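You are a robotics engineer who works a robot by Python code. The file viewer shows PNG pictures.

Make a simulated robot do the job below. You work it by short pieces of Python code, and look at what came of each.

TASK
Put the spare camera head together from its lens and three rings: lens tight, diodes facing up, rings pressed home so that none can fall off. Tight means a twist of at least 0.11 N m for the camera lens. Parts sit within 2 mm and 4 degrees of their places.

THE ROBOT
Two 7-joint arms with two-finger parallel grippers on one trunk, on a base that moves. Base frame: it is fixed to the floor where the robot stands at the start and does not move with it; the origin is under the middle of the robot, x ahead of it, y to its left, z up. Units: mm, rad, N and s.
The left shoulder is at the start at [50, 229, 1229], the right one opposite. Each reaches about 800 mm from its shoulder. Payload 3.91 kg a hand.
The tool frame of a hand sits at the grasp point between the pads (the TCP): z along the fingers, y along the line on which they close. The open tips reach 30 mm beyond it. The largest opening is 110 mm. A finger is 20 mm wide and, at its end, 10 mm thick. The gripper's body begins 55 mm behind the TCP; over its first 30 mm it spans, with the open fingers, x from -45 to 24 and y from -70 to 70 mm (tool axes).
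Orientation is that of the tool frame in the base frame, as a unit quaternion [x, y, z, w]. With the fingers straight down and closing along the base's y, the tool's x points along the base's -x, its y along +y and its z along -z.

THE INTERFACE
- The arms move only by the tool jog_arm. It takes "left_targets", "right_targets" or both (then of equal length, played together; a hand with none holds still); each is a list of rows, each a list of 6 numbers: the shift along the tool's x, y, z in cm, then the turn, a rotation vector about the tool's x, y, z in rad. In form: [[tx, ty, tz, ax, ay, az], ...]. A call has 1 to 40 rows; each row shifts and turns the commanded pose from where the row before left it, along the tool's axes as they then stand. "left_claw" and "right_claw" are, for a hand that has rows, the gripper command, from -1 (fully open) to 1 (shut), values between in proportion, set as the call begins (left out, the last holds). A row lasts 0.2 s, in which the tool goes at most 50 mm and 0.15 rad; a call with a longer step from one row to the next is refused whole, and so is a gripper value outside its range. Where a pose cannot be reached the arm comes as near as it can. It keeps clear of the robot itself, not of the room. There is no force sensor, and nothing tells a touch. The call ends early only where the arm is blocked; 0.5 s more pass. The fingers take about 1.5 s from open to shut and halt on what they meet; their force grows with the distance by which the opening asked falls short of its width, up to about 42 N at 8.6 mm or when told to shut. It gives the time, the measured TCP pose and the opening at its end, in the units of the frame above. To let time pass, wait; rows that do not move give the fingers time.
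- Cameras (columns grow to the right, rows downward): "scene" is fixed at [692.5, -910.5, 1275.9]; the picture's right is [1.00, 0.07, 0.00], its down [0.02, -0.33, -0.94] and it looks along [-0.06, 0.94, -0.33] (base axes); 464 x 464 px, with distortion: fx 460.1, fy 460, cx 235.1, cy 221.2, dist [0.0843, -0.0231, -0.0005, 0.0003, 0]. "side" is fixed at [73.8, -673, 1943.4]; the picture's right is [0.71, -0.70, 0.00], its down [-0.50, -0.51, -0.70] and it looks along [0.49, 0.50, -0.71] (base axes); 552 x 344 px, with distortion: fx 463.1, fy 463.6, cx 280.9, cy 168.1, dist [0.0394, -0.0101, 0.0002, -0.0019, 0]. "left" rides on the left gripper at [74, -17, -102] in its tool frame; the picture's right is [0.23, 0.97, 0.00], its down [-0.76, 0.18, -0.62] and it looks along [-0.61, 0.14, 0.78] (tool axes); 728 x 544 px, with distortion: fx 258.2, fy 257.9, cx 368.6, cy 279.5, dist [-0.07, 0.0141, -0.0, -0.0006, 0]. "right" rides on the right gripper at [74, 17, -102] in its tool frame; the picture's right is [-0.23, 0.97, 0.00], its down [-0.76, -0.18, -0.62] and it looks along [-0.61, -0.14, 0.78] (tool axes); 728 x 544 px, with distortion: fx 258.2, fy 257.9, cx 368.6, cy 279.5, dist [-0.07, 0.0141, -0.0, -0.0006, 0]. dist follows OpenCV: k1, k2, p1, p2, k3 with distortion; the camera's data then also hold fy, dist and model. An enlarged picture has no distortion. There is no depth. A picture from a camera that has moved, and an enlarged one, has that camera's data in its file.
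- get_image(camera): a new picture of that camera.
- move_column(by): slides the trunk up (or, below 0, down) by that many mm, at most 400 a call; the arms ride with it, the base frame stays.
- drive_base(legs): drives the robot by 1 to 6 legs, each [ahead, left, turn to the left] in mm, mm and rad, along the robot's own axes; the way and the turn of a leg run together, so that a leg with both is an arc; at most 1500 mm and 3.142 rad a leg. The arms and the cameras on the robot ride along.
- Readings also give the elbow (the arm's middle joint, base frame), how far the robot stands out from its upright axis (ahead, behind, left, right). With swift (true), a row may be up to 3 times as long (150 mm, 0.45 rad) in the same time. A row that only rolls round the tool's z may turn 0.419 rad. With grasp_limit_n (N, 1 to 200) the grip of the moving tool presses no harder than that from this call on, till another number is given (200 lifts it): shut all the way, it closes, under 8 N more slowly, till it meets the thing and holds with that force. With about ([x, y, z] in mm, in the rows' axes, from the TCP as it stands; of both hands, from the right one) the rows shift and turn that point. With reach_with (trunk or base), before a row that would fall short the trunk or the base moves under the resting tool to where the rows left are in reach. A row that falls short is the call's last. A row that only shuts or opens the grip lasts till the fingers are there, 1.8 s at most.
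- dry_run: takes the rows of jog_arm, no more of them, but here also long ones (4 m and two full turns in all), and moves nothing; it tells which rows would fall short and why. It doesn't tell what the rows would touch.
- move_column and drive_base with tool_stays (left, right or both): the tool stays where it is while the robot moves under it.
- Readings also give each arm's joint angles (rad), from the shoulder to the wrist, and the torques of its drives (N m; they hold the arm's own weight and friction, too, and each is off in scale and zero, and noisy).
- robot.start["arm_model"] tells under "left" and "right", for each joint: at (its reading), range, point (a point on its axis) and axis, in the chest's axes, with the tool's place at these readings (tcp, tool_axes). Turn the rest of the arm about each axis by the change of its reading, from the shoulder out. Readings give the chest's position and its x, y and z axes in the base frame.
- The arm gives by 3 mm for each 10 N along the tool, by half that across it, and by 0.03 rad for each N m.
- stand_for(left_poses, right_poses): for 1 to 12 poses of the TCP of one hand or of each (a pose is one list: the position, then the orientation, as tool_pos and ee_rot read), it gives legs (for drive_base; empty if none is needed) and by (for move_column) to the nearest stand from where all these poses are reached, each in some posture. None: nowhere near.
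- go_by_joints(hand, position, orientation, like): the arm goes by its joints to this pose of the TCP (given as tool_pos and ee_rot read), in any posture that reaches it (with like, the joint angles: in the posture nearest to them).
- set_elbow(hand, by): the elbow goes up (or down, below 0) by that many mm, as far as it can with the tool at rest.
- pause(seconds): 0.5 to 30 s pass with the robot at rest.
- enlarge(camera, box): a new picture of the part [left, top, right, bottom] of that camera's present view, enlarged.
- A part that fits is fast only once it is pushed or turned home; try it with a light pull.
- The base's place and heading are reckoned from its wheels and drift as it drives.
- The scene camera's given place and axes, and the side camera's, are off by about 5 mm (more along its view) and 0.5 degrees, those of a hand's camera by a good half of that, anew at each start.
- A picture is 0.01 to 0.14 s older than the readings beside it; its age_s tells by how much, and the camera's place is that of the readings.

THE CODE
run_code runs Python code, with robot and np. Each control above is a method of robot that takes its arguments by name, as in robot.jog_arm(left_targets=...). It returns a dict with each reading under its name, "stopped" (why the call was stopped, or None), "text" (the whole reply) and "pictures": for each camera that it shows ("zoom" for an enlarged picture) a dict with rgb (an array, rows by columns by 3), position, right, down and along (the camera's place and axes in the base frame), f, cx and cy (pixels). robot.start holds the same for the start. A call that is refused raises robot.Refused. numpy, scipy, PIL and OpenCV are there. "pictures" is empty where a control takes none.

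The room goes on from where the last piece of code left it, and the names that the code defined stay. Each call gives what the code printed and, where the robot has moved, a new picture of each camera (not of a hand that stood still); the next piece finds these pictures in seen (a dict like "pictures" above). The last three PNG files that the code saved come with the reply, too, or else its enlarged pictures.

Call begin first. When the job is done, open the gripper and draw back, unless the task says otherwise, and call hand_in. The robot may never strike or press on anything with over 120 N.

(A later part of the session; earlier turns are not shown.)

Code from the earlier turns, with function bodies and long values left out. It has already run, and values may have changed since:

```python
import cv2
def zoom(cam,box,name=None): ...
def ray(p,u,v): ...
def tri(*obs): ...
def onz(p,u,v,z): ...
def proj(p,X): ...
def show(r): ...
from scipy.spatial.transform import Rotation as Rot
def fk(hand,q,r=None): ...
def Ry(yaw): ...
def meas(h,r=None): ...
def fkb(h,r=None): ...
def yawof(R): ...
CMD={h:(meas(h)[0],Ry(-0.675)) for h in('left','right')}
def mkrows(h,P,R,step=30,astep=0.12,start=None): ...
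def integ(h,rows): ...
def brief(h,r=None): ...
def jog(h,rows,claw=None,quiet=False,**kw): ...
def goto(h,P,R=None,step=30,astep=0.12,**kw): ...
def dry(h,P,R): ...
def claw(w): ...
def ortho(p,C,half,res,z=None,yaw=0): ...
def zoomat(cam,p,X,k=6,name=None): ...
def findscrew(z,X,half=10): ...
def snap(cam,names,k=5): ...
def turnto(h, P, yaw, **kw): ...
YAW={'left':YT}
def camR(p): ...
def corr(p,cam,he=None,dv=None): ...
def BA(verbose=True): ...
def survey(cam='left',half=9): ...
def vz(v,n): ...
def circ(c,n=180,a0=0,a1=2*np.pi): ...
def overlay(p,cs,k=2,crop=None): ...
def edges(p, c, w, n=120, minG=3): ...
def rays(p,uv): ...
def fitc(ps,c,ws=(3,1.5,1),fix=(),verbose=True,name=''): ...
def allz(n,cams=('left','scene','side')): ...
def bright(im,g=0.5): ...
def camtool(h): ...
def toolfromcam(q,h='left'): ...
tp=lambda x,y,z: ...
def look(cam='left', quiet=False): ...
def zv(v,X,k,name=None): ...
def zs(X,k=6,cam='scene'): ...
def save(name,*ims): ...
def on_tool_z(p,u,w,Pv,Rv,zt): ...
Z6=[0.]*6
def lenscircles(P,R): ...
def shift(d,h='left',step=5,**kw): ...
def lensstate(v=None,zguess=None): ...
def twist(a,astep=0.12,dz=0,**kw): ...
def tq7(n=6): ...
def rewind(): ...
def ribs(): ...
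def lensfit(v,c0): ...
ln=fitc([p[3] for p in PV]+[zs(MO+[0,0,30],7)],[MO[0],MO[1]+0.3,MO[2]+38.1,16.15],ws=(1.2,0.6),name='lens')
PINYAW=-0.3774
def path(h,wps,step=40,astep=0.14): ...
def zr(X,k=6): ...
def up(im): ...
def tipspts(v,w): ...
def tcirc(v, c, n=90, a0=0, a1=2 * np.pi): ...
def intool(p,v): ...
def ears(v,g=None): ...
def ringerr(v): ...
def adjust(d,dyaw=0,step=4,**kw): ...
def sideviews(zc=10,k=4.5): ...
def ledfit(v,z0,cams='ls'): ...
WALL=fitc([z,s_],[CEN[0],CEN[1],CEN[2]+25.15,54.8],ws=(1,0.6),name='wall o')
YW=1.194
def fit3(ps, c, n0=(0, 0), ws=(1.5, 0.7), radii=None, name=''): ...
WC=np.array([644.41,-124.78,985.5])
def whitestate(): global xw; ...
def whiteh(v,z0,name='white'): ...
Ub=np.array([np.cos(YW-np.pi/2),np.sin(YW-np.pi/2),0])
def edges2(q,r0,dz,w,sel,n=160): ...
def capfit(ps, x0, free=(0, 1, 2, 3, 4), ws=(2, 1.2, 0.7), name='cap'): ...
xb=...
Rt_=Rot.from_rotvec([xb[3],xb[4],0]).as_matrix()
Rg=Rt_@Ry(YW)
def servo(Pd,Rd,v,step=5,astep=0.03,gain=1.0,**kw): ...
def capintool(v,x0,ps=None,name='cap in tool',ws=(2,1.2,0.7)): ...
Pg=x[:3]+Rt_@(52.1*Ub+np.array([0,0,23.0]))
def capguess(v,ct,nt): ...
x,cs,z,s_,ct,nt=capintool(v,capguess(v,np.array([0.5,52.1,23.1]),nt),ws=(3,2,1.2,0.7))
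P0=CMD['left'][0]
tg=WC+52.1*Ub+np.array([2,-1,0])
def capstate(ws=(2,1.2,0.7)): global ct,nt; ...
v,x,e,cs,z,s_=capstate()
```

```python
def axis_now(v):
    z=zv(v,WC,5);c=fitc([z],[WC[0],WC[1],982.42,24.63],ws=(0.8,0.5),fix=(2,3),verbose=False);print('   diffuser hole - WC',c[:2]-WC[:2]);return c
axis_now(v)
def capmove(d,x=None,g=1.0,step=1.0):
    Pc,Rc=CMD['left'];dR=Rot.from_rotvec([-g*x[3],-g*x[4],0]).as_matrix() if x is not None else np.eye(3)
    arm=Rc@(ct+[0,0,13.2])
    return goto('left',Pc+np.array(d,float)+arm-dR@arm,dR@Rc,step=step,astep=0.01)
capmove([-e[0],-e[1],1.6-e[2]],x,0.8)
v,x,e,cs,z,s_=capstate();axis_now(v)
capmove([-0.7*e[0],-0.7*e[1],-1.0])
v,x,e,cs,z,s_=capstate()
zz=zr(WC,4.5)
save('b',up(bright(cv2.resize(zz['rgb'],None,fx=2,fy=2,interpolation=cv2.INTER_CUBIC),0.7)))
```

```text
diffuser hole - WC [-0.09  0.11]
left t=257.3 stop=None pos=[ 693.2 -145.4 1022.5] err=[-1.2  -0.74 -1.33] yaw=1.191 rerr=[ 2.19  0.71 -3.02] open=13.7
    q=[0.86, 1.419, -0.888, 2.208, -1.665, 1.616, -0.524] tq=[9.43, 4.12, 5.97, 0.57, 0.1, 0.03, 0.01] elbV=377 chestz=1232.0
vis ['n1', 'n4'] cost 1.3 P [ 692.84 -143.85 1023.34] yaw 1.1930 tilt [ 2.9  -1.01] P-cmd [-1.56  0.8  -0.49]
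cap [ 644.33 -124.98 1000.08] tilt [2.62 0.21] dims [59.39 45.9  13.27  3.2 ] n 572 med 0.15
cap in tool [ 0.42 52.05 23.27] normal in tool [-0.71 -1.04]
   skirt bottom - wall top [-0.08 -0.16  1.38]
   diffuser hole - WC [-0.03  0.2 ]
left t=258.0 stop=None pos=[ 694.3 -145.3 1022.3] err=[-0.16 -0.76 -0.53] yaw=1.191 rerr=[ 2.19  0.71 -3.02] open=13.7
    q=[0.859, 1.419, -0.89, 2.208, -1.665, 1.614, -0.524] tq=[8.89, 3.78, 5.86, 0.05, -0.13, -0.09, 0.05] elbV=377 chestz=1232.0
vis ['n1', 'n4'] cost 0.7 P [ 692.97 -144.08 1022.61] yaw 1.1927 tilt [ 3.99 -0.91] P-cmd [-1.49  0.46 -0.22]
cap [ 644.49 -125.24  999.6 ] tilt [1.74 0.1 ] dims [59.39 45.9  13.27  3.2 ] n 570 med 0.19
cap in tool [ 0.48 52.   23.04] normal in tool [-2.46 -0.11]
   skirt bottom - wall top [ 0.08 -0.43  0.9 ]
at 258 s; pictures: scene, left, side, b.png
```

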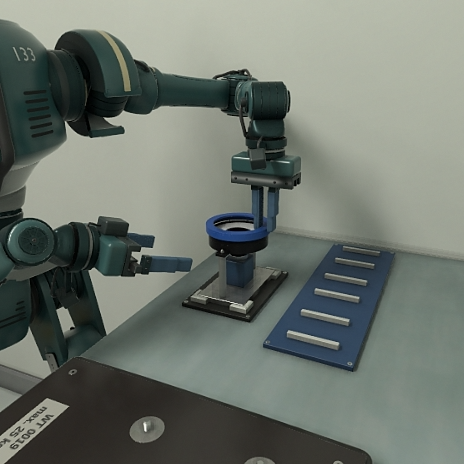

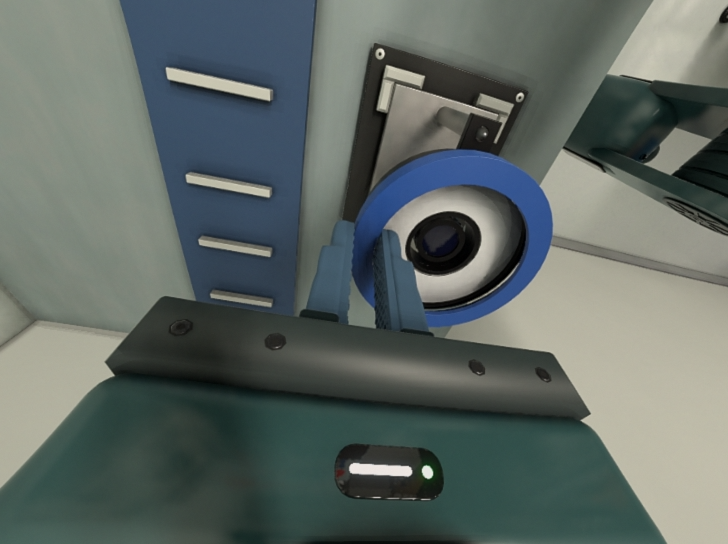

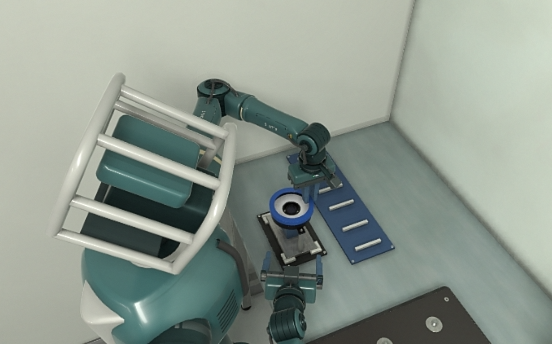

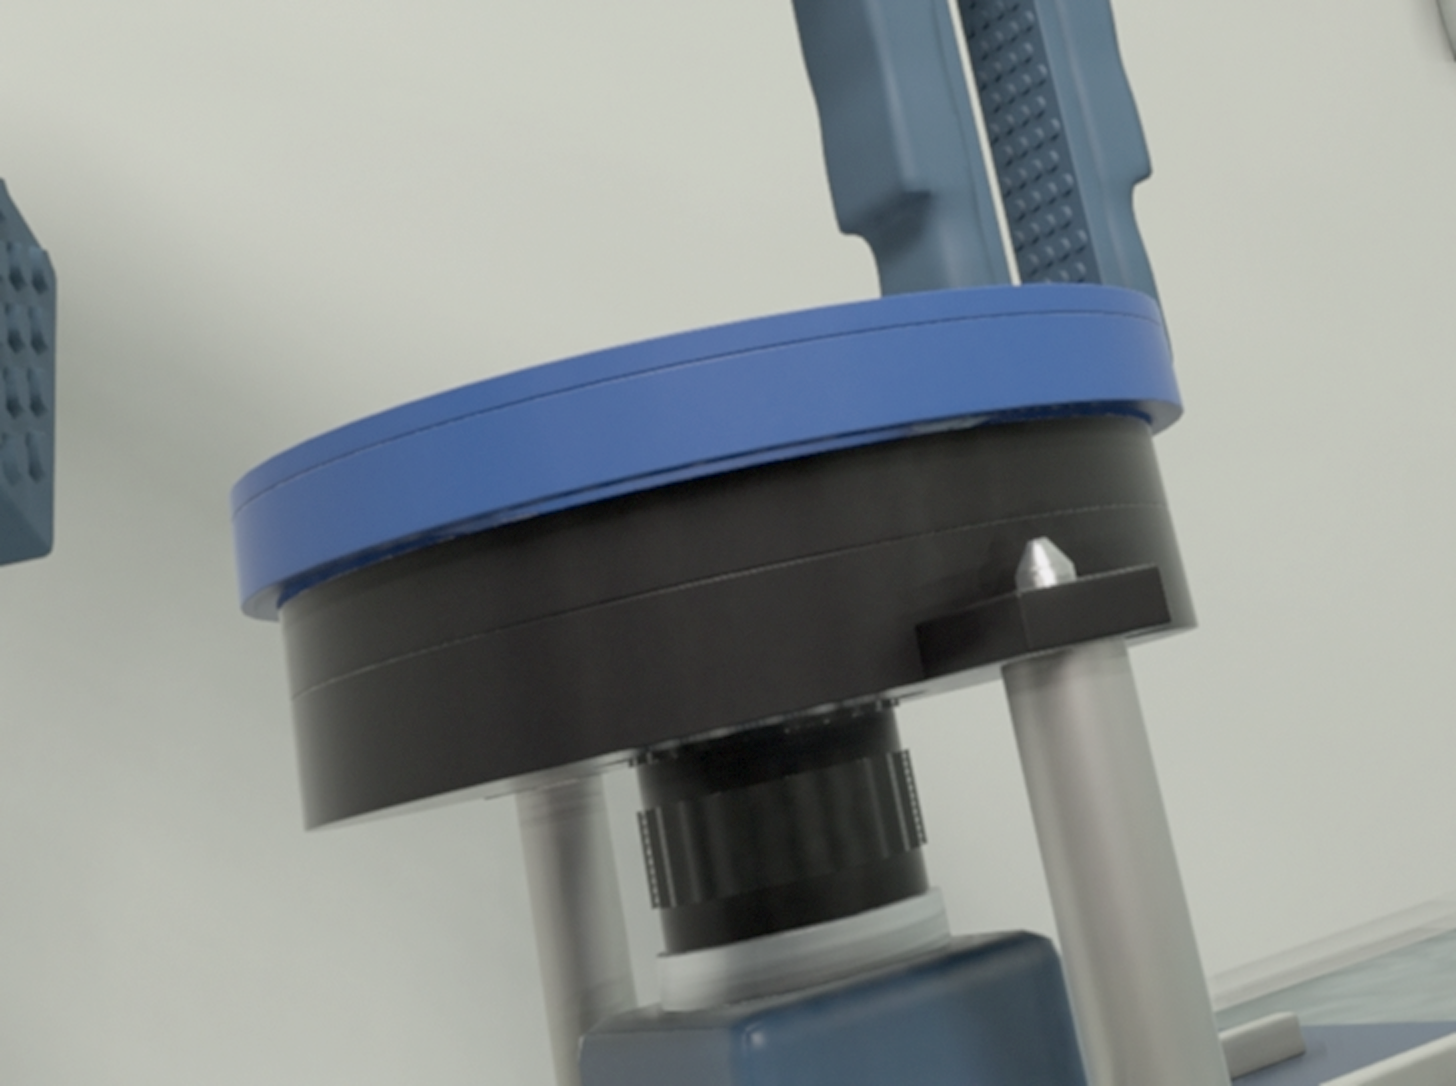

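```python
d=[0,0.35,-1.8]
for i in range(6):
    z0=e[2]
    capmove(d,step=0.7)
    v,x,e,cs,z,s_=capstate()
    if np.hypot(x[3],x[4])>0.012 or (z0-e[2])<0.5*abs(d[2]) or e[2]<-9.6: break
    d=[0,0,-2.0]
zz=zr(WC,4.5)
save('a',overlay(z,cs,1),overlay(s_,cs,2))
save('b',up(bright(cv2.resize(zz['rgb'],None,fx=2,fy=2,interpolation=cv2.INTER_CUBIC),0.7)))
```

```text
left t=258.9 stop=None pos=[ 693.8 -143.6 1020.4] err=[-0.66  0.59 -0.63] yaw=1.191 rerr=[-0.59  1.24 -3.02] open=13.7
    q=[0.855, 1.424, -0.892, 2.208, -1.667, 1.607, -0.525] tq=[8.99, 3.72, 5.52, 0.55, -0.13, 0.05, 0.11] elbV=373 chestz=1232.0
vis ['n1', 'n4'] cost 3.7 P [ 693.22 -143.27 1020.94] yaw 1.1922 tilt [3.72 1.41] P-cmd [-1.23  0.92 -0.08]
cap [ 644.57 -124.51  998.29] tilt [ 1.65 -0.27] dims [59.39 45.9  13.27  3.2 ] n 571 med 0.26
cap in tool [ 0.61 52.08 22.79] normal in tool [-1.31  2.33]
   skirt bottom - wall top [ 0.16  0.29 -0.41]
left t=259.8 stop=None pos=[ 693.4 -143.4 1018.1] err=[-1.06  0.79 -0.93] yaw=1.191 rerr=[ 2.19  0.71 -3.02] open=13.7
    q=[0.85, 1.422, -0.895, 2.206, -1.674, 1.602, -0.525] tq=[8.39, 3.46, 5.37, 0.7, -0.1, -0.13, -0.02] elbV=373 chestz=1232.0
vis ['n1', 'n4'] cost 0.7 P [ 693.07 -143.31 1018.76] yaw 1.1929 tilt [ 4.18 -0.07] P-cmd [-1.39  0.89 -0.27]
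cap [ 644.48 -124.37  995.58] tilt [1.85 0.94] dims [59.39 45.9  13.27  3.2 ] n 574 med 0.13
cap in tool [ 0.42 52.12 23.25] normal in tool [-2.54 -0.08]
   skirt bottom - wall top [ 0.06  0.43 -3.12]
left t=260.6 stop=None pos=[ 694.7 -143.7 1017.2] err=[0.24 0.49 0.17] yaw=1.191 rerr=[ 2.19  0.71 -3.02] open=13.7
    q=[0.846, 1.422, -0.897, 2.206, -1.677, 1.597, -0.525] tq=[8.72, 3.57, 5.48, 0.89, -0.07, -0.09, 0.03] elbV=373 chestz=1232.0
vis ['n1', 'n4'] cost 3.6 P [ 693.01 -143.25 1016.93] yaw 1.1925 tilt [ 3.76 -0.75] P-cmd [-1.45  0.95 -0.1 ]
cap [ 644.54 -124.35  993.79] tilt [1.89 0.46] dims [59.39 45.9  13.27  3.2 ] n 570 med 0.14
cap in tool [ 0.42 52.   23.17] normal in tool [-2.18 -0.43]
   skirt bottom - wall top [ 0.13  0.46 -4.91]
left t=261.5 stop=None pos=[ 693.3 -144.2 1013.4] err=[-1.16 -0.01 -1.63] yaw=1.191 rerr=[ 2.19  0.71 -3.02] open=13.7
    q=[0.841, 1.422, -0.901, 2.204, -1.684, 1.592, -0.527] tq=[8.7, 3.77, 5.72, 0.81, -0.03, -0.1, 0.03] elbV=376 chestz=1232.0
vis ['n1', 'n4'] cost 3.0 P [ 693.23 -143.34 1014.55] yaw 1.1923 tilt [ 5.24 -0.07] P-cmd [-1.23  0.86 -0.47]
cap [ 644.68 -124.38  991.38] tilt [2.82 0.59] dims [59.39 45.9  13.27  3.2 ] n 572 med 0.14
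cap in tool [ 0.44 52.08 23.27] normal in tool [-2.5   0.28]
   skirt bottom - wall top [ 0.26  0.44 -7.32]
left t=262.2 stop=None pos=[ 693.7 -143.8 1013.7] err=[-0.76  0.39  0.67] yaw=1.191 rerr=[ 2.19  0.71 -3.02] open=13.7
    q=[0.84, 1.422, -0.902, 2.204, -1.686, 1.588, -0.527] tq=[8.8, 3.65, 5.76, 0.5, 0.0, -0.04, 0.01] elbV=376 chestz=1232.0
vis ['n1', 'n4'] cost 4.7 P [ 693.55 -143.23 1013.22] yaw 1.1925 tilt [4.4  0.54] P-cmd [-0.91  0.97  0.19]
cap [ 644.87 -124.36  990.18] tilt [ 2.51 -0.73] dims [59.39 45.9  13.27  3.2 ] n 572 med 0.19
cap in tool [ 0.54 52.15 23.14] normal in tool [-1.29  1.88]
   skirt bottom - wall top [ 0.47  0.45 -8.52]
left t=263.0 stop=None pos=[ 692.2 -144.4 1012.5] err=[-2.26 -0.21  1.47] yaw=1.191 rerr=[ 0.54 -0.42 -3.02] open=13.7
    q=[0.836, 1.422, -0.904, 2.204, -1.689, 1.581, -0.527] tq=[7.8, 4.17, 5.08, 0.59, -0.11, -0.19, -0.02] elbV=376 chestz=1232.1
vis ['n1', 'n4'] cost 0.9 P [ 692.92 -143.57 1012.46] yaw 1.1928 tilt [ 1.5  -2.22] P-cmd [-1.54  0.63  1.43]
cap [ 644.41 -124.61  988.97] tilt [-0.14 -0.93] dims [59.39 45.9  13.27  3.2 ] n 572 med 0.13
cap in tool [ 0.33 52.11 23.4 ] normal in tool [-2.01 -0.59]
   skirt bottom - wall top [ 0.01  0.17 -9.73]
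at 263 s; pictures: scene, left, side, a.png, b.png
```

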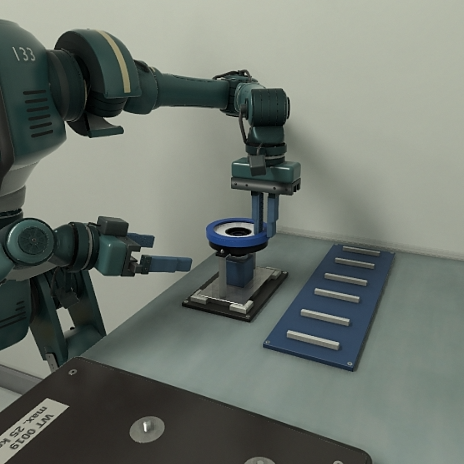

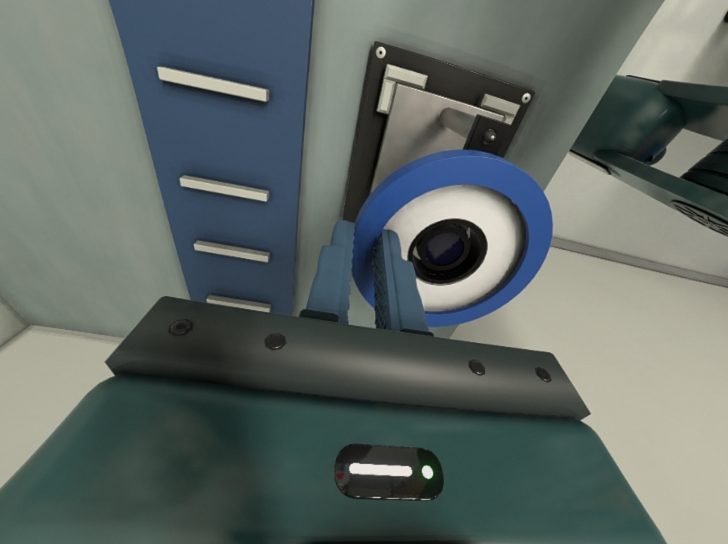

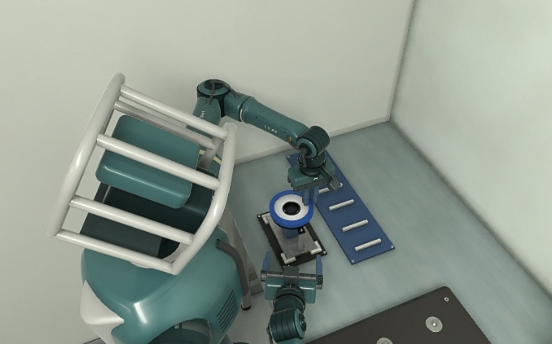

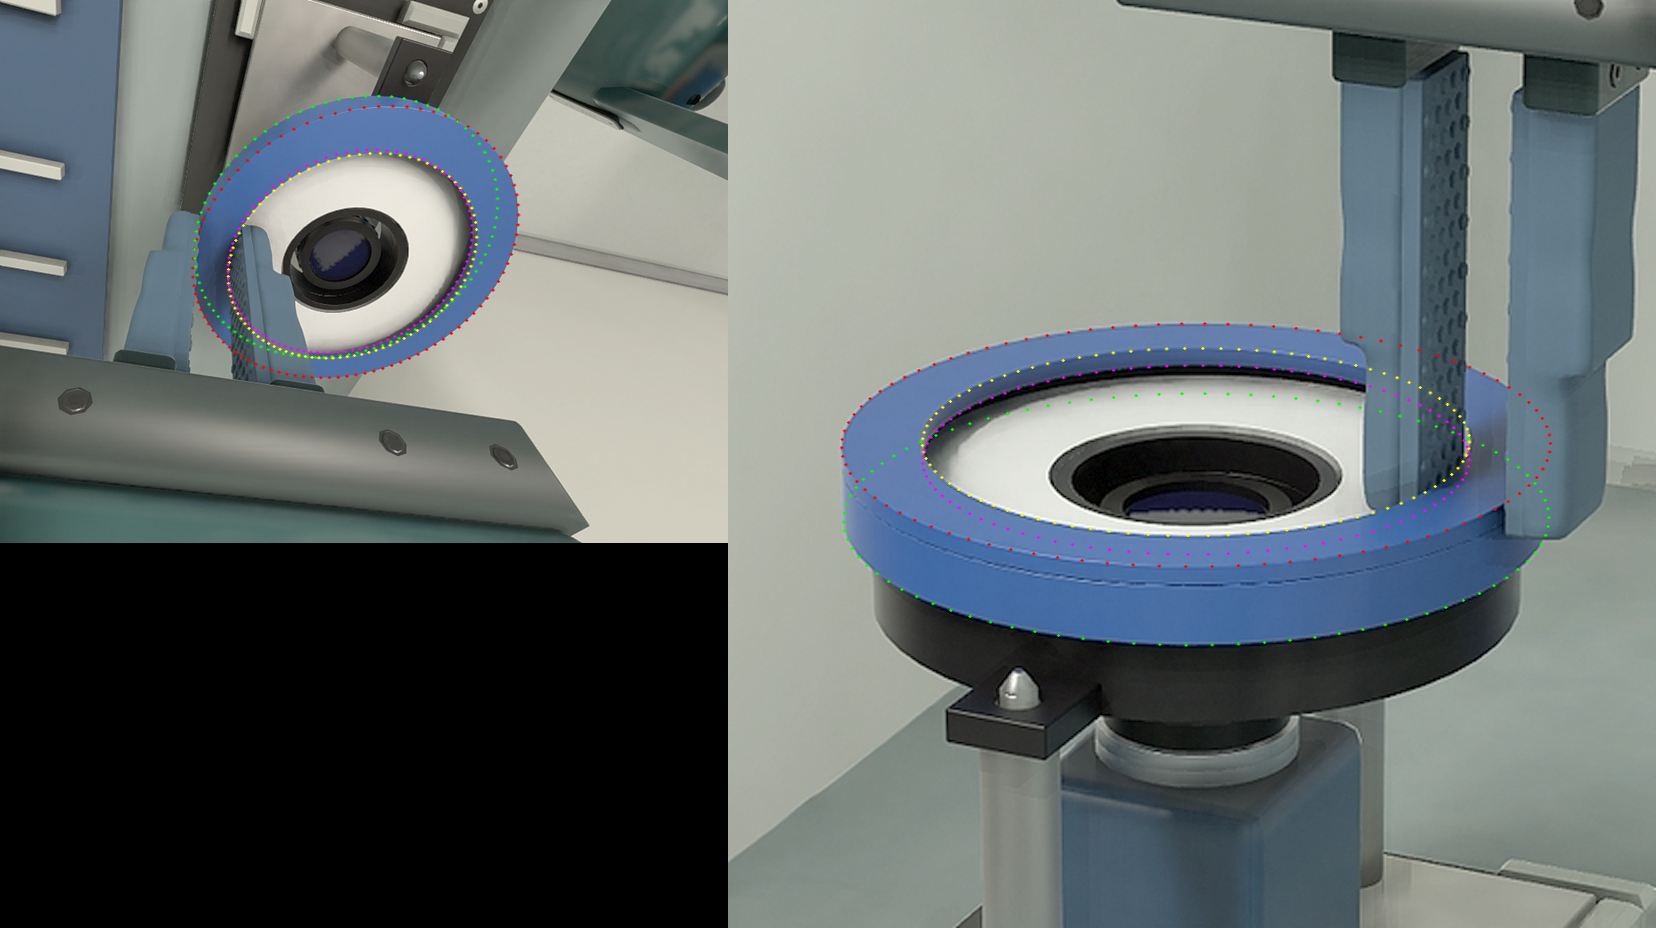

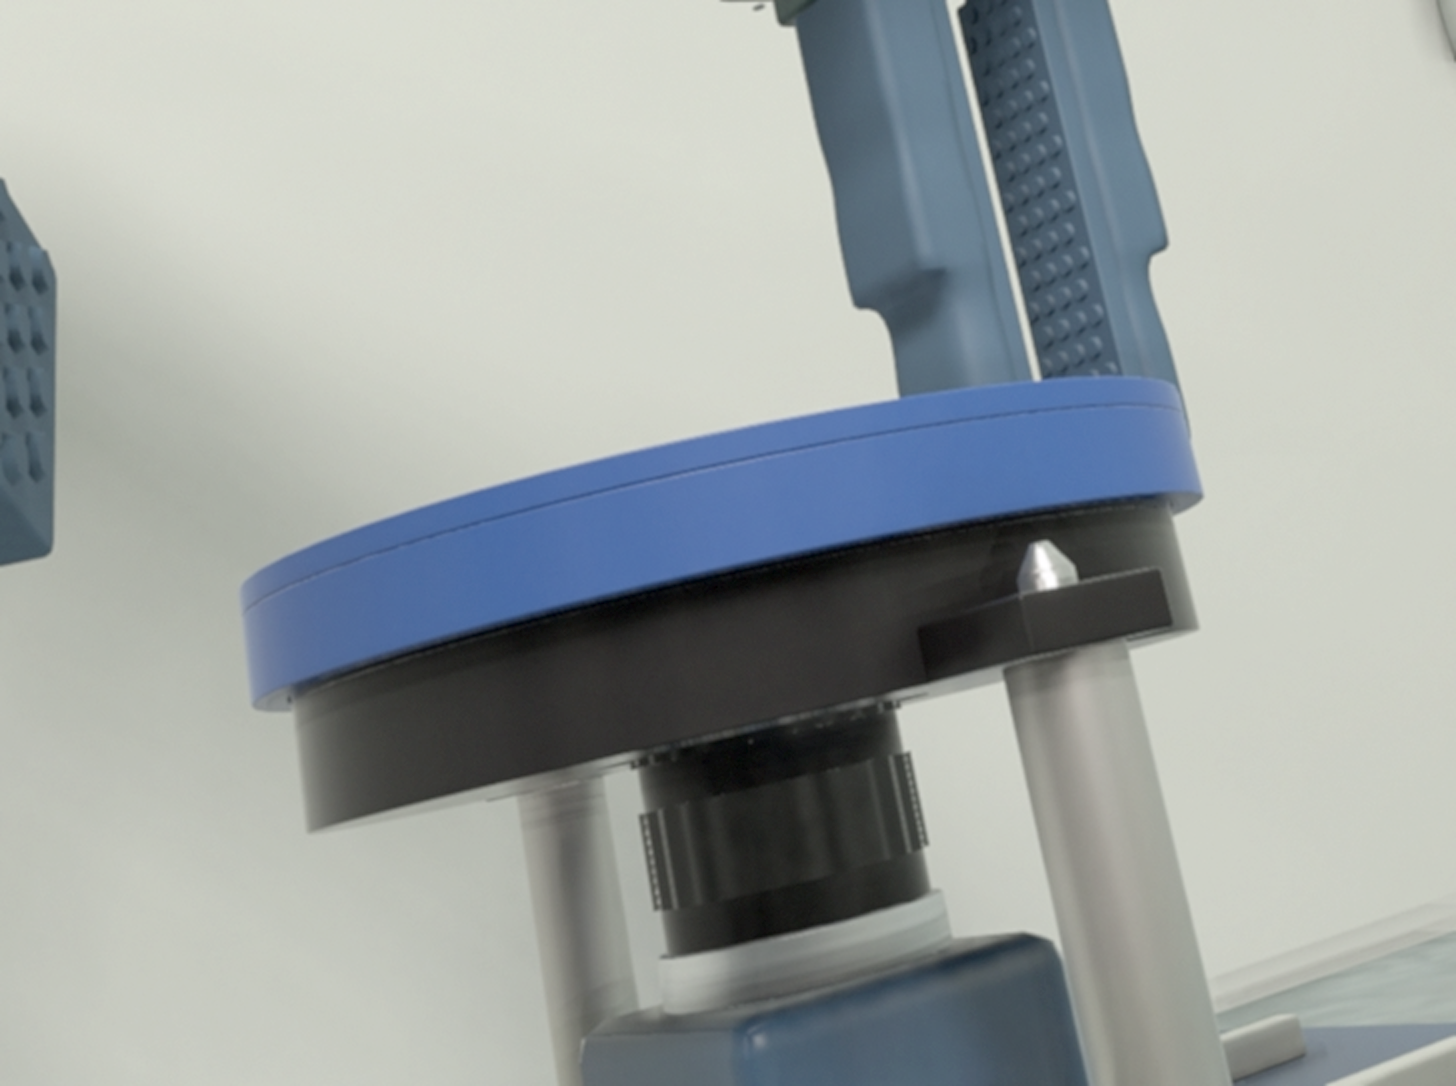

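```python
capmove([0,0,1.0])
jog('left',[Z6],claw=claw(26),quiet=True)
adjust([0,0,22],step=6,quiet=True)
YP=PINYAW+np.pi
YAW['left']=YW
r=turnto('left',[WC[0]+1,WC[1]-0.3,1035],YP,claw=claw(96),step=15)
v=look()
def capworld(v,x0):
    z=zv(v,x0[:3],2);s_=zs(x0[:3]+[0,0,-8],5.5)
    x,cs=capfit([z,s_],x0,ws=(1.2,0.7));print('   cap top above wall top %.2f'%(x[2]-WC[2]),'off',x[:2]-WC[:2]);return x,cs,z,s_
xc,cs,z,s_=capworld(v,x)
servo(np.array([xc[0],xc[1],xc[2]+28.3+1.5]),Ry(YP),v,step=5)
v=look()
for dz in(-3,-3,-3,-3):
    adjust([0,0,dz],step=1)
    v=look();xc,cs,z,s_=capworld(v,xc)
save('a',overlay(z,cs,1),overlay(s_,cs,2))
```

```text
left t=263.2 stop=None pos=[ 692.2 -144.4 1012.6] err=[-2.26 -0.21  0.57] yaw=1.191 rerr=[ 0.54 -0.42 -3.02] open=13.7
    q=[0.836, 1.421, -0.904, 2.204, -1.689, 1.583, -0.527] tq=[8.78, 3.48, 5.16, 0.3, 0.03, 0.08, 0.05] elbV=376 chestz=1232.0
left t=267.8 stop=None pos=[ 643.1 -124.4 1034.7] err=[-2.31  0.68 -0.3 ] yaw=2.770 rerr=[ 1.96 -0.38  5.35] open=96.3
    q=[0.806, 1.559, -0.841, 2.407, -1.606, 1.557, 1.15] tq=[6.67, 4.19, 4.81, 0.19, 0.08, -0.08, 0.0] elbV=390 chestz=1232.0
vis ['n1', 'n2', 't1'] cost 2.3 P [ 642.99 -124.59 1034.48] yaw 2.7706 tilt [ 3.23 -3.83] P-cmd [-2.42  0.49 -0.52]
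cap [ 644.42 -124.63  988.96] tilt [-0.76 -1.37] dims [59.39 45.9  13.27  3.2 ] n 583 med 0.11
   cap top above wall top 3.46 off [0.01 0.15]
left t=269.0 stop=None pos=[ 644.4 -125.3 1018.5] err=[-2.45 -0.18 -0.79] yaw=2.759 rerr=[-1.1  -5.05  1.57] open=96.3
    q=[0.771, 1.56, -0.871, 2.402, -1.653, 1.504, 1.133] tq=[6.32, 4.23, 4.69, 0.81, -0.14, -0.11, 0.04] elbV=391 chestz=1232.0
vis ['n1', 'n2', 't1'] cost 3.8 P [ 644.24 -125.55 1019.44] yaw 2.7591 tilt [-5.04 -2.79] P-cmd [-2.61 -0.43  0.15]
left t=269.8 stop=None pos=[ 643.9 -125.1 1016.7] err=[-2.95  0.02  0.41] yaw=2.759 rerr=[ 0.48 -7.4   1.58] open=96.3
    q=[0.766, 1.557, -0.874, 2.4, -1.662, 1.501, 1.134] tq=[5.07, 3.69, 4.14, -0.12, -0.1, -0.17, 0.04] elbV=389 chestz=1232.1
vis ['n1', 'n2', 't1'] cost 3.7 P [ 644.08 -125.45 1017.49] yaw 2.7595 tilt [-4.54 -5.72] P-cmd [-2.76 -0.32  1.2 ]
cap [ 644.41 -124.71  989.01] tilt [-1.42 -1.21] dims [59.39 45.9  13.27  3.2 ] n 567 med 0.12
   cap top above wall top 3.51 off [0.   0.07]
left t=270.5 stop=None pos=[ 644.  -125.2 1016.6] err=[-2.85 -0.08  3.31] yaw=2.759 rerr=[ 3.21 -3.85  1.56] open=96.3
    q=[0.766, 1.553, -0.874, 2.395, -1.658, 1.506, 1.133] tq=[3.21, 3.41, 2.79, 0.05, -0.31, -0.44, 0.07] elbV=393 chestz=1234.5
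vis ['n1', 'n2', 't1'] cost 1.9 P [ 644.12 -125.48 1017.2 ] yaw 2.7598 tilt [-1.45 -2.79] P-cmd [-2.73 -0.36  3.92]
cap [ 644.4  -124.68  988.97] tilt [-0.84 -1.47] dims [59.39 45.9  13.27  3.2 ] n 566 med 0.12
   cap top above wall top 3.47 off [-0.01  0.1 ]
left t=271.2 stop=None pos=[ 644.  -125.2 1016.6] err=[-2.85 -0.08  6.31] yaw=2.759 rerr=[ 2.83 -5.82  1.57] open=96.3
    q=[0.764, 1.553, -0.874, 2.395, -1.66, 1.504, 1.133] tq=[0.7, 2.81, 1.15, -0.52, -0.45, -0.69, 0.04] elbV=393 chestz=1233.8
vis ['n1', 'n2', 't1'] cost 2.0 P [ 644.04 -125.47 1017.15] yaw 2.7598 tilt [-2.01 -4.71] P-cmd [-2.81 -0.35  6.86]
cap [ 644.4  -124.67  988.94] tilt [-1.11 -1.46] dims [59.39 45.9  13.27  3.2 ] n 563 med 0.12
   cap top above wall top 3.44 off [-0.01  0.11]
left t=271.9 stop=None pos=[ 643.9 -125.2 1016.5] err=[-2.95 -0.08  9.21] yaw=2.759 rerr=[ 0.48 -7.4   1.58] open=96.3
    q=[0.763, 1.553, -0.874, 2.395, -1.663, 1.503, 1.131] tq=[-1.01, 2.66, -0.48, -0.81, -0.47, -0.88, 0.05] elbV=393 chestz=1233.8
vis ['n1', 'n2', 't1'] cost 1.3 P [ 644.36 -125.42 1017.28] yaw 2.7595 tilt [-2.6  -4.21] P-cmd [-2.49 -0.3  10.  ]
cap [ 644.51 -124.65  988.95] tilt [-0.82 -0.74] dims [59.39 45.9  13.27  3.2 ] n 564 med 0.12
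   cap top above wall top 3.45 off [0.1  0.13]
at 272 s; pictures: scene, left, side, a.png
```

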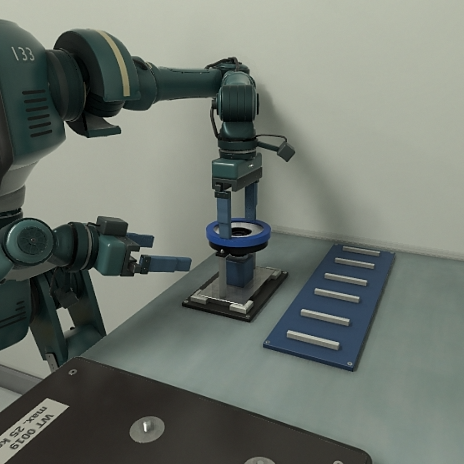

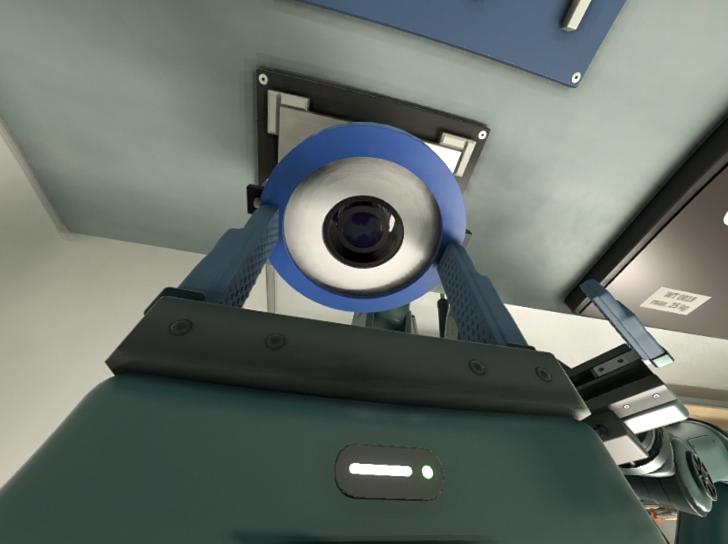

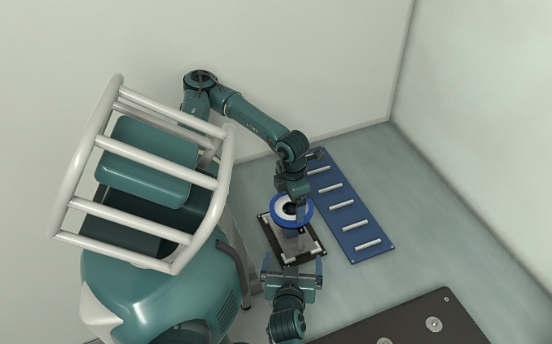

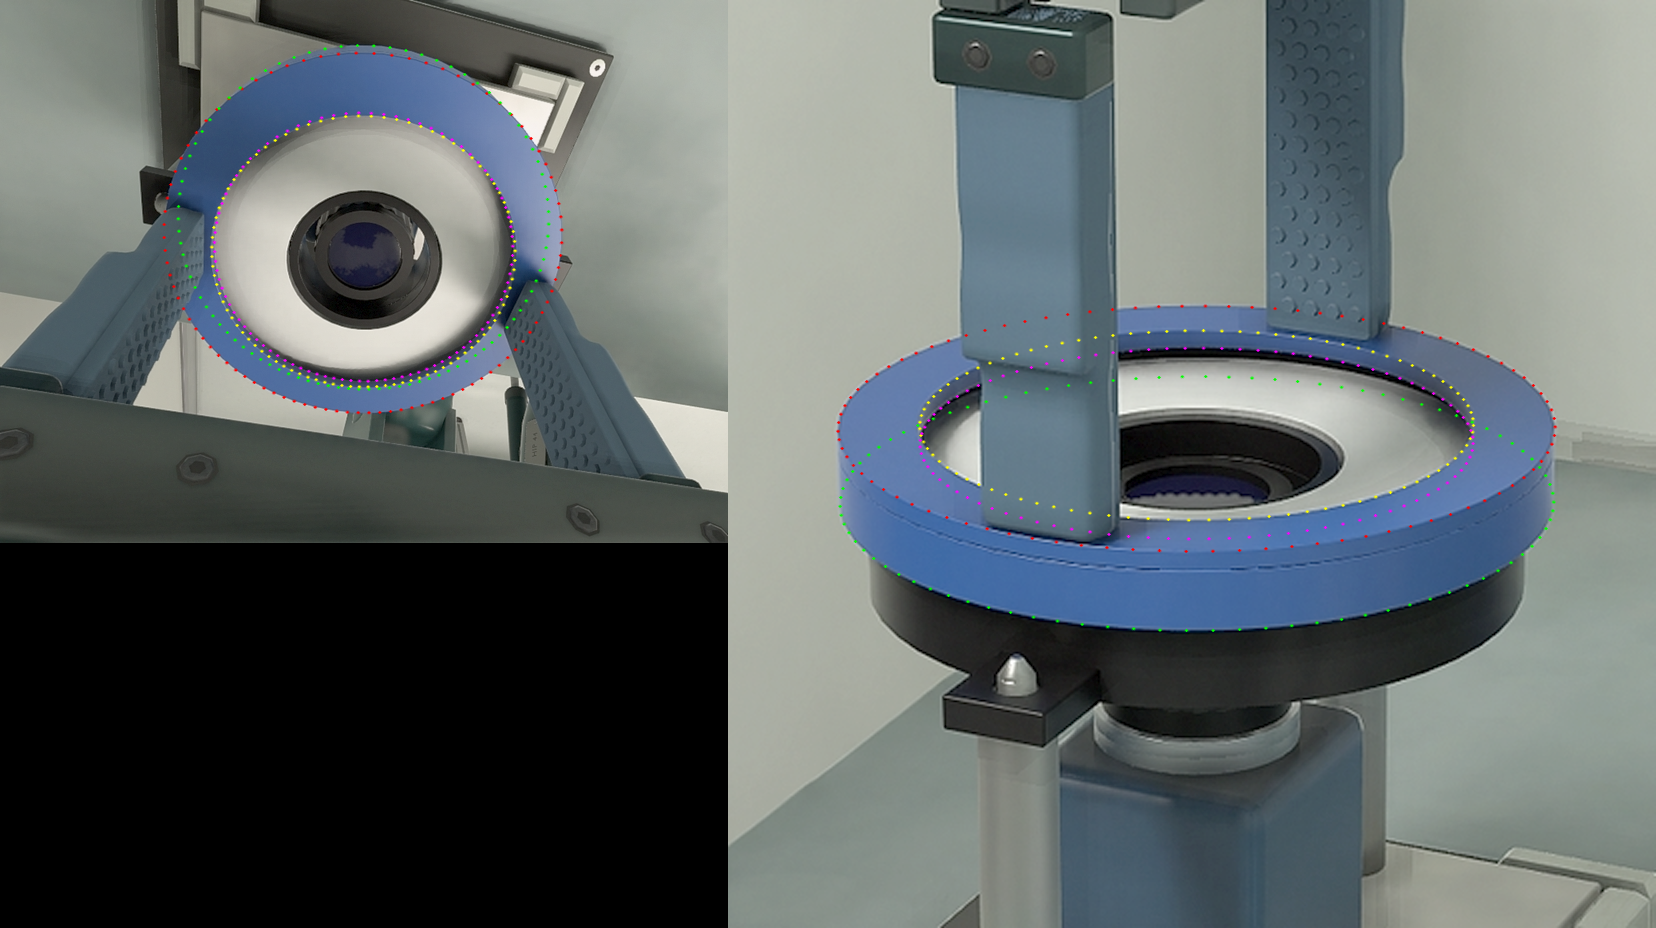

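```python
adjust([0,0,10],step=2.5,quiet=True)
adjust([0,0,10],step=5,quiet=True)
Vb=np.array([-np.sin(PINYAW),np.cos(PINYAW),0])
jog('left',[Z6],claw=claw(28),quiet=True)
v=look()
Pt=np.array([xc[0],xc[1],xc[2]+23.2])-52.1*Vb
servo(Pt+[0,0,12],Ry(YP),v,step=12)
v=look();servo(Pt,Ry(YP),v,step=3)
v=look();print(v['P']-Pt)
if np.abs(v['P']-Pt).max()>0.5:
    servo(Pt,Ry(YP),v,gain=0.7);v=look();print(v['P']-Pt)
jog('left',[Z6],claw=1,grasp_limit_n=22)
v=look();xc,cs,z,s_=capworld(v,xc)
for i in range(2):
    adjust([0,0,1.2],step=0.6)
    v=look();xc2,cs,z,s_=capworld(v,xc)
    if xc2[2]-xc[2]>0.6: break
zz=zr(WC+[0,0,-15],4.5)
save('a',overlay(z,cs,1),overlay(s_,cs,2))
save('b',up(bright(cv2.resize(zz['rgb'],None,fx=2,fy=2,interpolation=cv2.INTER_CUBIC),0.7)))
```

```text
vis ['n1', 'n2', 't1'] cost 1.2 P [ 644.47 -124.85 1027.51] yaw 2.7594 tilt [-2.8  3.1] P-cmd [-2.37  0.27  0.22]
left t=277.9 stop=None pos=[ 627.8 -174.3 1023.3] err=[ 0.12 -0.95 -0.62] yaw=2.768 rerr=[-0.8   3.55  4.99] open=28.1
    q=[0.829, 1.299, -0.85, 2.396, -1.695, 1.7, 1.323] tq=[9.34, 3.4, 5.01, 0.53, -0.05, 0.08, 0.03] elbV=358 chestz=1232.4
vis ['n1', 'n2', 't1'] cost 1.0 P [ 625.75 -174.13 1024.28] yaw 2.7680 tilt [-2.89  1.08] P-cmd [-1.93 -0.78  0.36]
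left t=279.2 stop=None pos=[ 625.1 -172.6 1011.7] err=[-2.13 -0.29 -0.09] yaw=2.767 rerr=[-5.21 -3.22  8.47] open=28.1
    q=[0.798, 1.304, -0.871, 2.402, -1.742, 1.669, 1.321] tq=[8.67, 3.73, 4.67, 1.41, -0.12, -0.05, 0.02] elbV=360 chestz=1232.4
vis ['n1', 'n2', 't1'] cost 4.7 P [ 625.08 -172.4  1012.11] yaw 2.7673 tilt [-2.73 -4.82] P-cmd [-2.16 -0.09  0.32]
[-0.23  0.69 -0.04]
left t=279.6 stop=None pos=[ 625.2 -172.6 1011.6] err=[-2.19  0.19 -0.22] yaw=2.757 rerr=[ 2.68 -8.49  0.78] open=28.1
    q=[0.801, 1.295, -0.873, 2.398, -1.742, 1.682, 1.314] tq=[9.46, 2.94, 4.93, 0.83, -0.07, 0.13, 0.0] elbV=358 chestz=1232.4
vis ['n1', 'n2', 't1'] cost 2.0 P [ 625.01 -172.36 1012.05] yaw 2.7588 tilt [ 5.97 -4.79] P-cmd [-2.38  0.43  0.23]
[-0.29  0.73 -0.1 ]
left t=280.8 stop=None pos=[ 625.6 -174.8 1011.2] err=[-1.79 -2.01 -0.62] yaw=2.759 rerr=[-3.63  0.89  2.78] open=13.8
    q=[0.801, 1.297, -0.871, 2.391, -1.731, 1.677, 1.309] tq=[8.14, 4.22, 4.86, 1.32, -0.02, 0.61, 0.02] elbV=358 chestz=1232.4
vis ['n1', 'n2', 't1'] cost 3.5 P [ 625.3  -173.12 1012.11] yaw 2.7590 tilt [1.56 5.02] P-cmd [-2.1  -0.34  0.3 ]
cap [ 644.54 -124.54  988.95] tilt [-1.4  -0.98] dims [59.39 45.9  13.27  3.2 ] n 531 med 0.12
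   cap top above wall top 3.45 off [0.13 0.24]
left t=281.6 stop=None pos=[ 625.6 -174.7 1011.2] err=[-1.79 -1.91 -1.82] yaw=2.759 rerr=[-2.87  4.81  2.78] open=13.8
    q=[0.801, 1.297, -0.871, 2.391, -1.731, 1.677, 1.309] tq=[10.1, 4.73, 5.19, 1.85, 0.21, 0.63, 0.06] elbV=358 chestz=1232.4
vis ['n1', 'n2', 't1'] cost 3.5 P [ 625.3  -173.11 1012.11] yaw 2.7591 tilt [1.25 5.19] P-cmd [-2.09 -0.32 -0.91]
cap [ 644.54 -124.54  988.95] tilt [-1.37 -1.15] dims [59.39 45.9  13.27  3.2 ] n 530 med 0.12
   cap top above wall top 3.45 off [0.13 0.24]
left t=282.4 stop=None pos=[ 625.6 -174.7 1011.3] err=[-1.79 -1.91 -2.92] yaw=2.759 rerr=[-2.87  4.81  2.78] open=13.8
    q=[0.801, 1.297, -0.871, 2.393, -1.731, 1.676, 1.309] tq=[11.11, 4.21, 6.25, 1.84, 0.22, 0.67, 0.06] elbV=358 chestz=1232.4
vis ['n1', 'n2', 't1'] cost 3.5 P [ 625.32 -173.08 1012.15] yaw 2.7593 tilt [0.87 5.52] P-cmd [-2.07 -0.29 -2.07]
cap [ 644.55 -124.52  988.95] tilt [-1.57 -0.96] dims [59.39 45.9  13.27  3.2 ] n 529 med 0.12
   cap top above wall top 3.45 off [0.14 0.26]
at 282 s; pictures: scene, left, side, a.png, b.png
```

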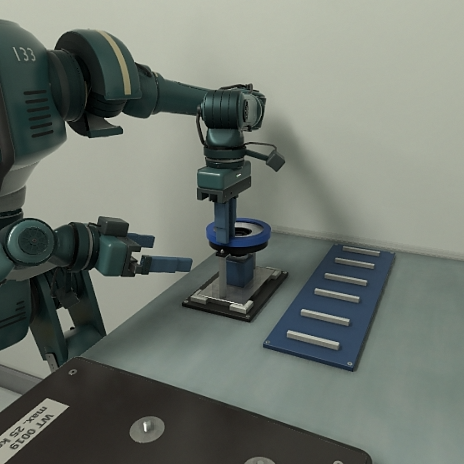

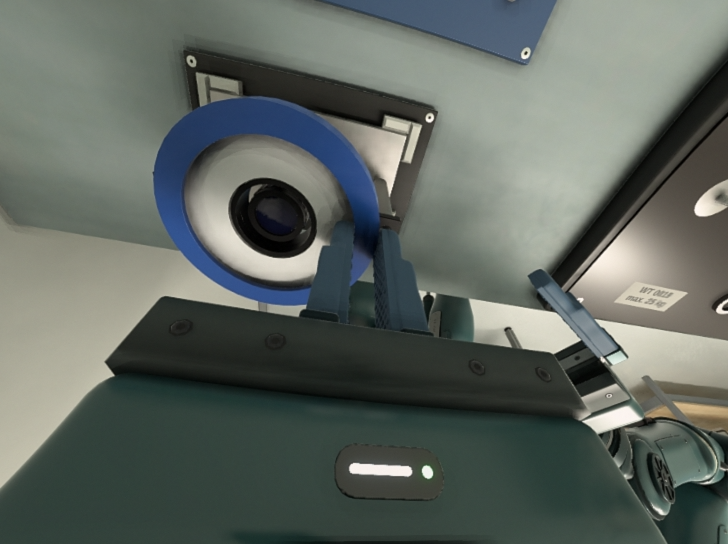

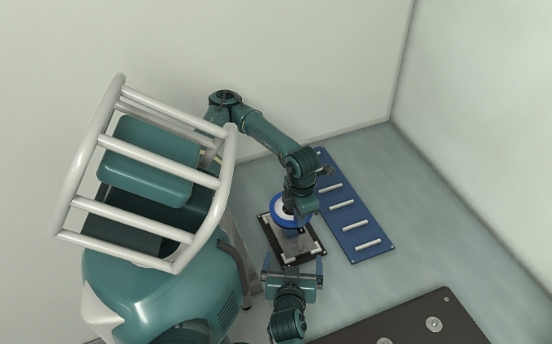

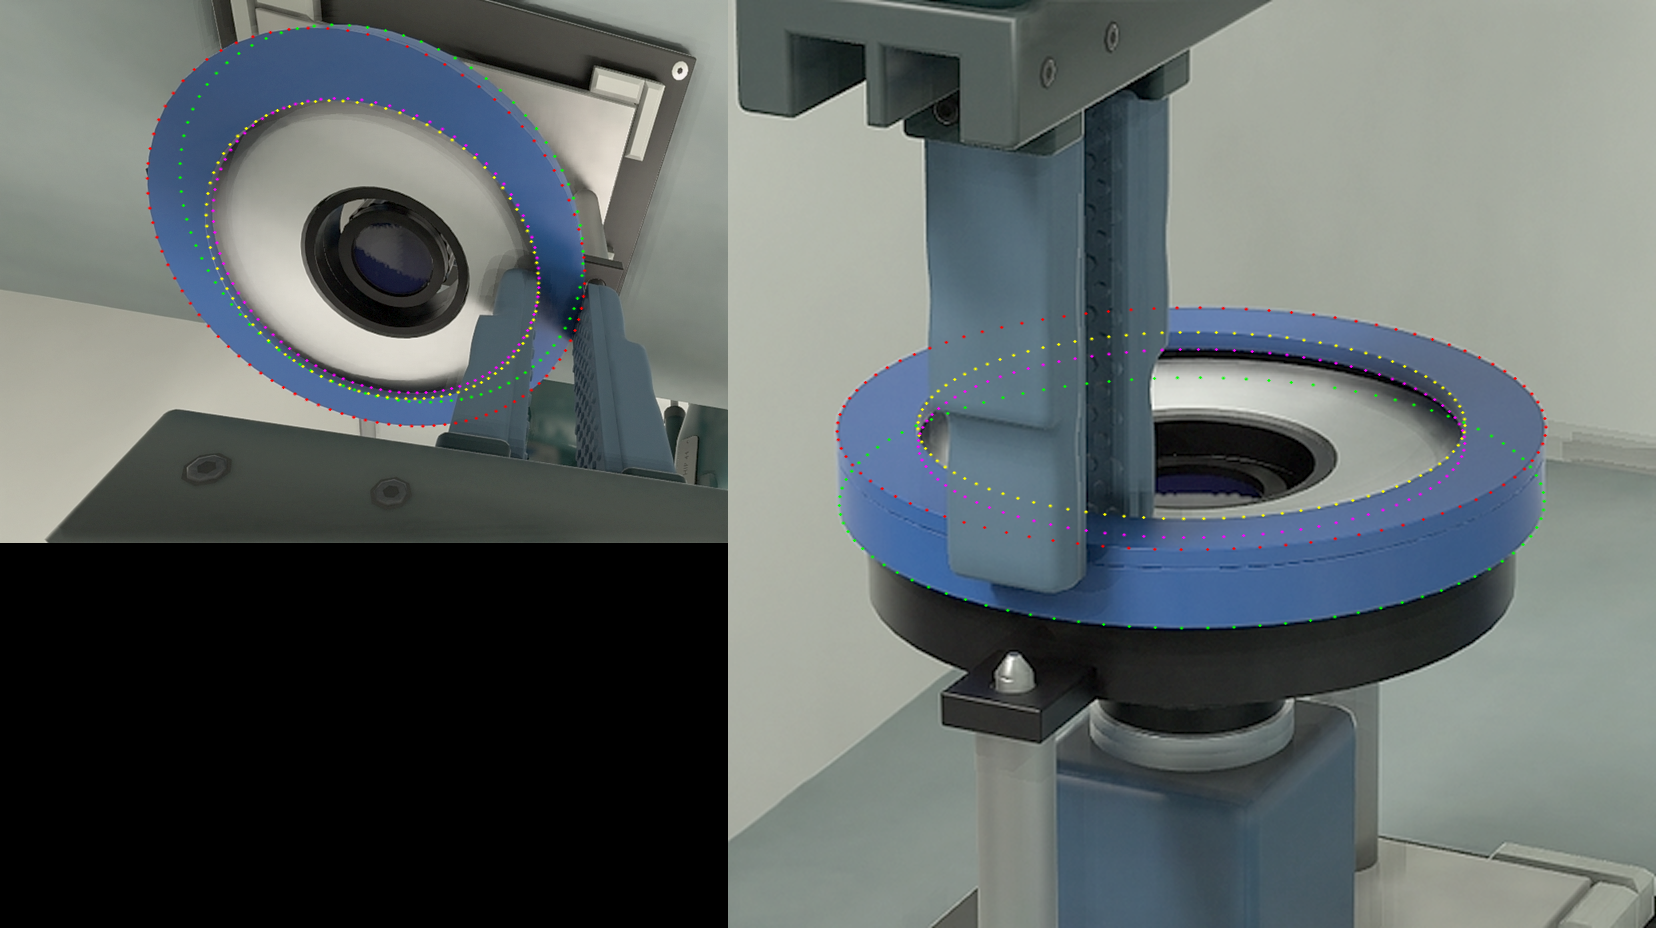

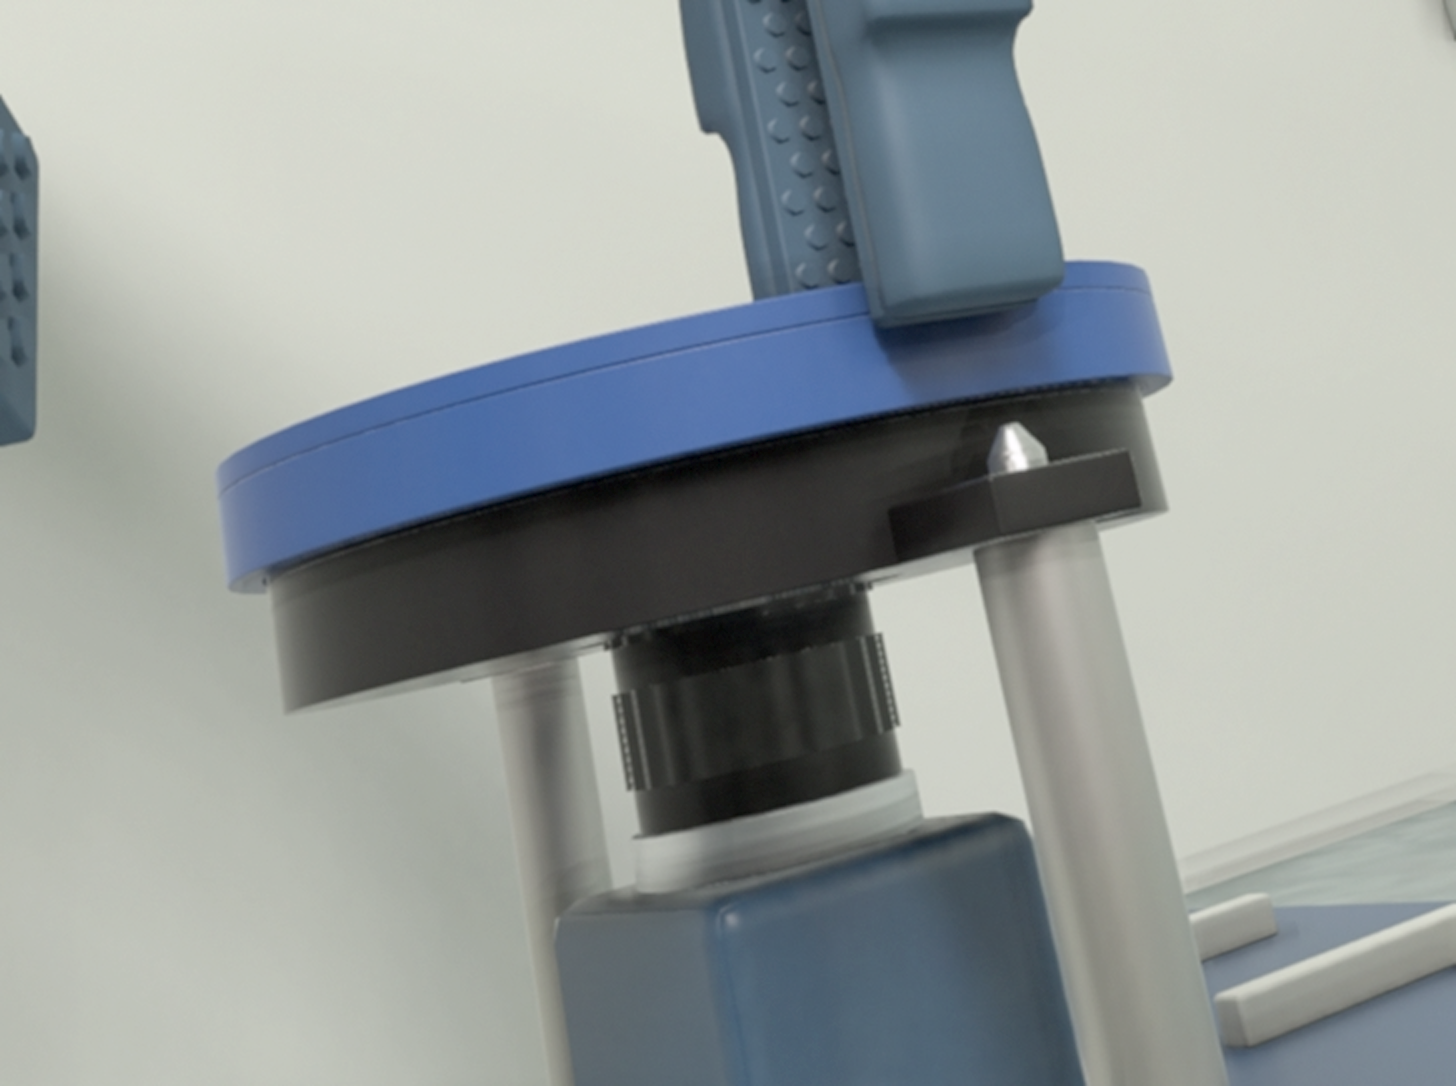

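```python
adjust([0,0,-2.4],step=1.2,quiet=True)
jog('left',[Z6],claw=claw(28),quiet=True)
adjust([0,0,40],step=8,quiet=True)
r=goto('left',[WC[0]+40,WC[1]-12,1075],YP,step=15,claw=-1)
v=look()
xc,cs,z,s_=capworld(v,xc)
xd,cs2,_,_=whiteh(v,982.4,'diffuser')
zl=zv(v,WC,5);lf=fitc([zl],ln,ws=(0.8,0.5),fix=(2,3),name='lens')
s2=zs(np.array([WC[0],WC[1],930]),3.3)
zz=zr(WC+[0,0,-40],2.6)
save('a',z['rgb'],s2['rgb'])
save('b',up(bright(cv2.resize(zz['rgb'],None,fx=1.6,fy=1.6,interpolation=cv2.INTER_CUBIC),0.7)))
```

```text
left t=286.5 stop=None pos=[ 683.6 -136.2 1073.8] err=[-0.81  0.58 -1.2 ] yaw=2.763 rerr=[ 1.96 -0.38 -0.91] open=110.0
    q=[0.974, 1.457, -0.81, 2.248, -1.515, 1.744, 1.07] tq=[7.82, 3.45, 5.34, 0.43, -0.01, -0.11, -0.01] elbV=380 chestz=1228.1
vis ['n1', 'n2', 't1'] cost 1.5 P [ 682.12 -136.15 1074.49] yaw 2.7659 tilt [-0.52 -1.37] P-cmd [-2.29  0.63 -0.51]
cap [ 644.45 -124.42  988.91] tilt [-0.29 -1.16] dims [59.39 45.9  13.27  3.2 ] n 620 med 0.12
   cap top above wall top 3.41 off [0.04 0.36]
diffuser [ 644.38 -124.57  982.42] tilt mrad [-3.72 -0.75] n 240 med 0.07
  top below wall top: 3.08
lens [ 644.42 -124.58  976.52   16.15] n 120 med 0.03
at 286 s; pictures: scene, left, side, a.png, b.png
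```

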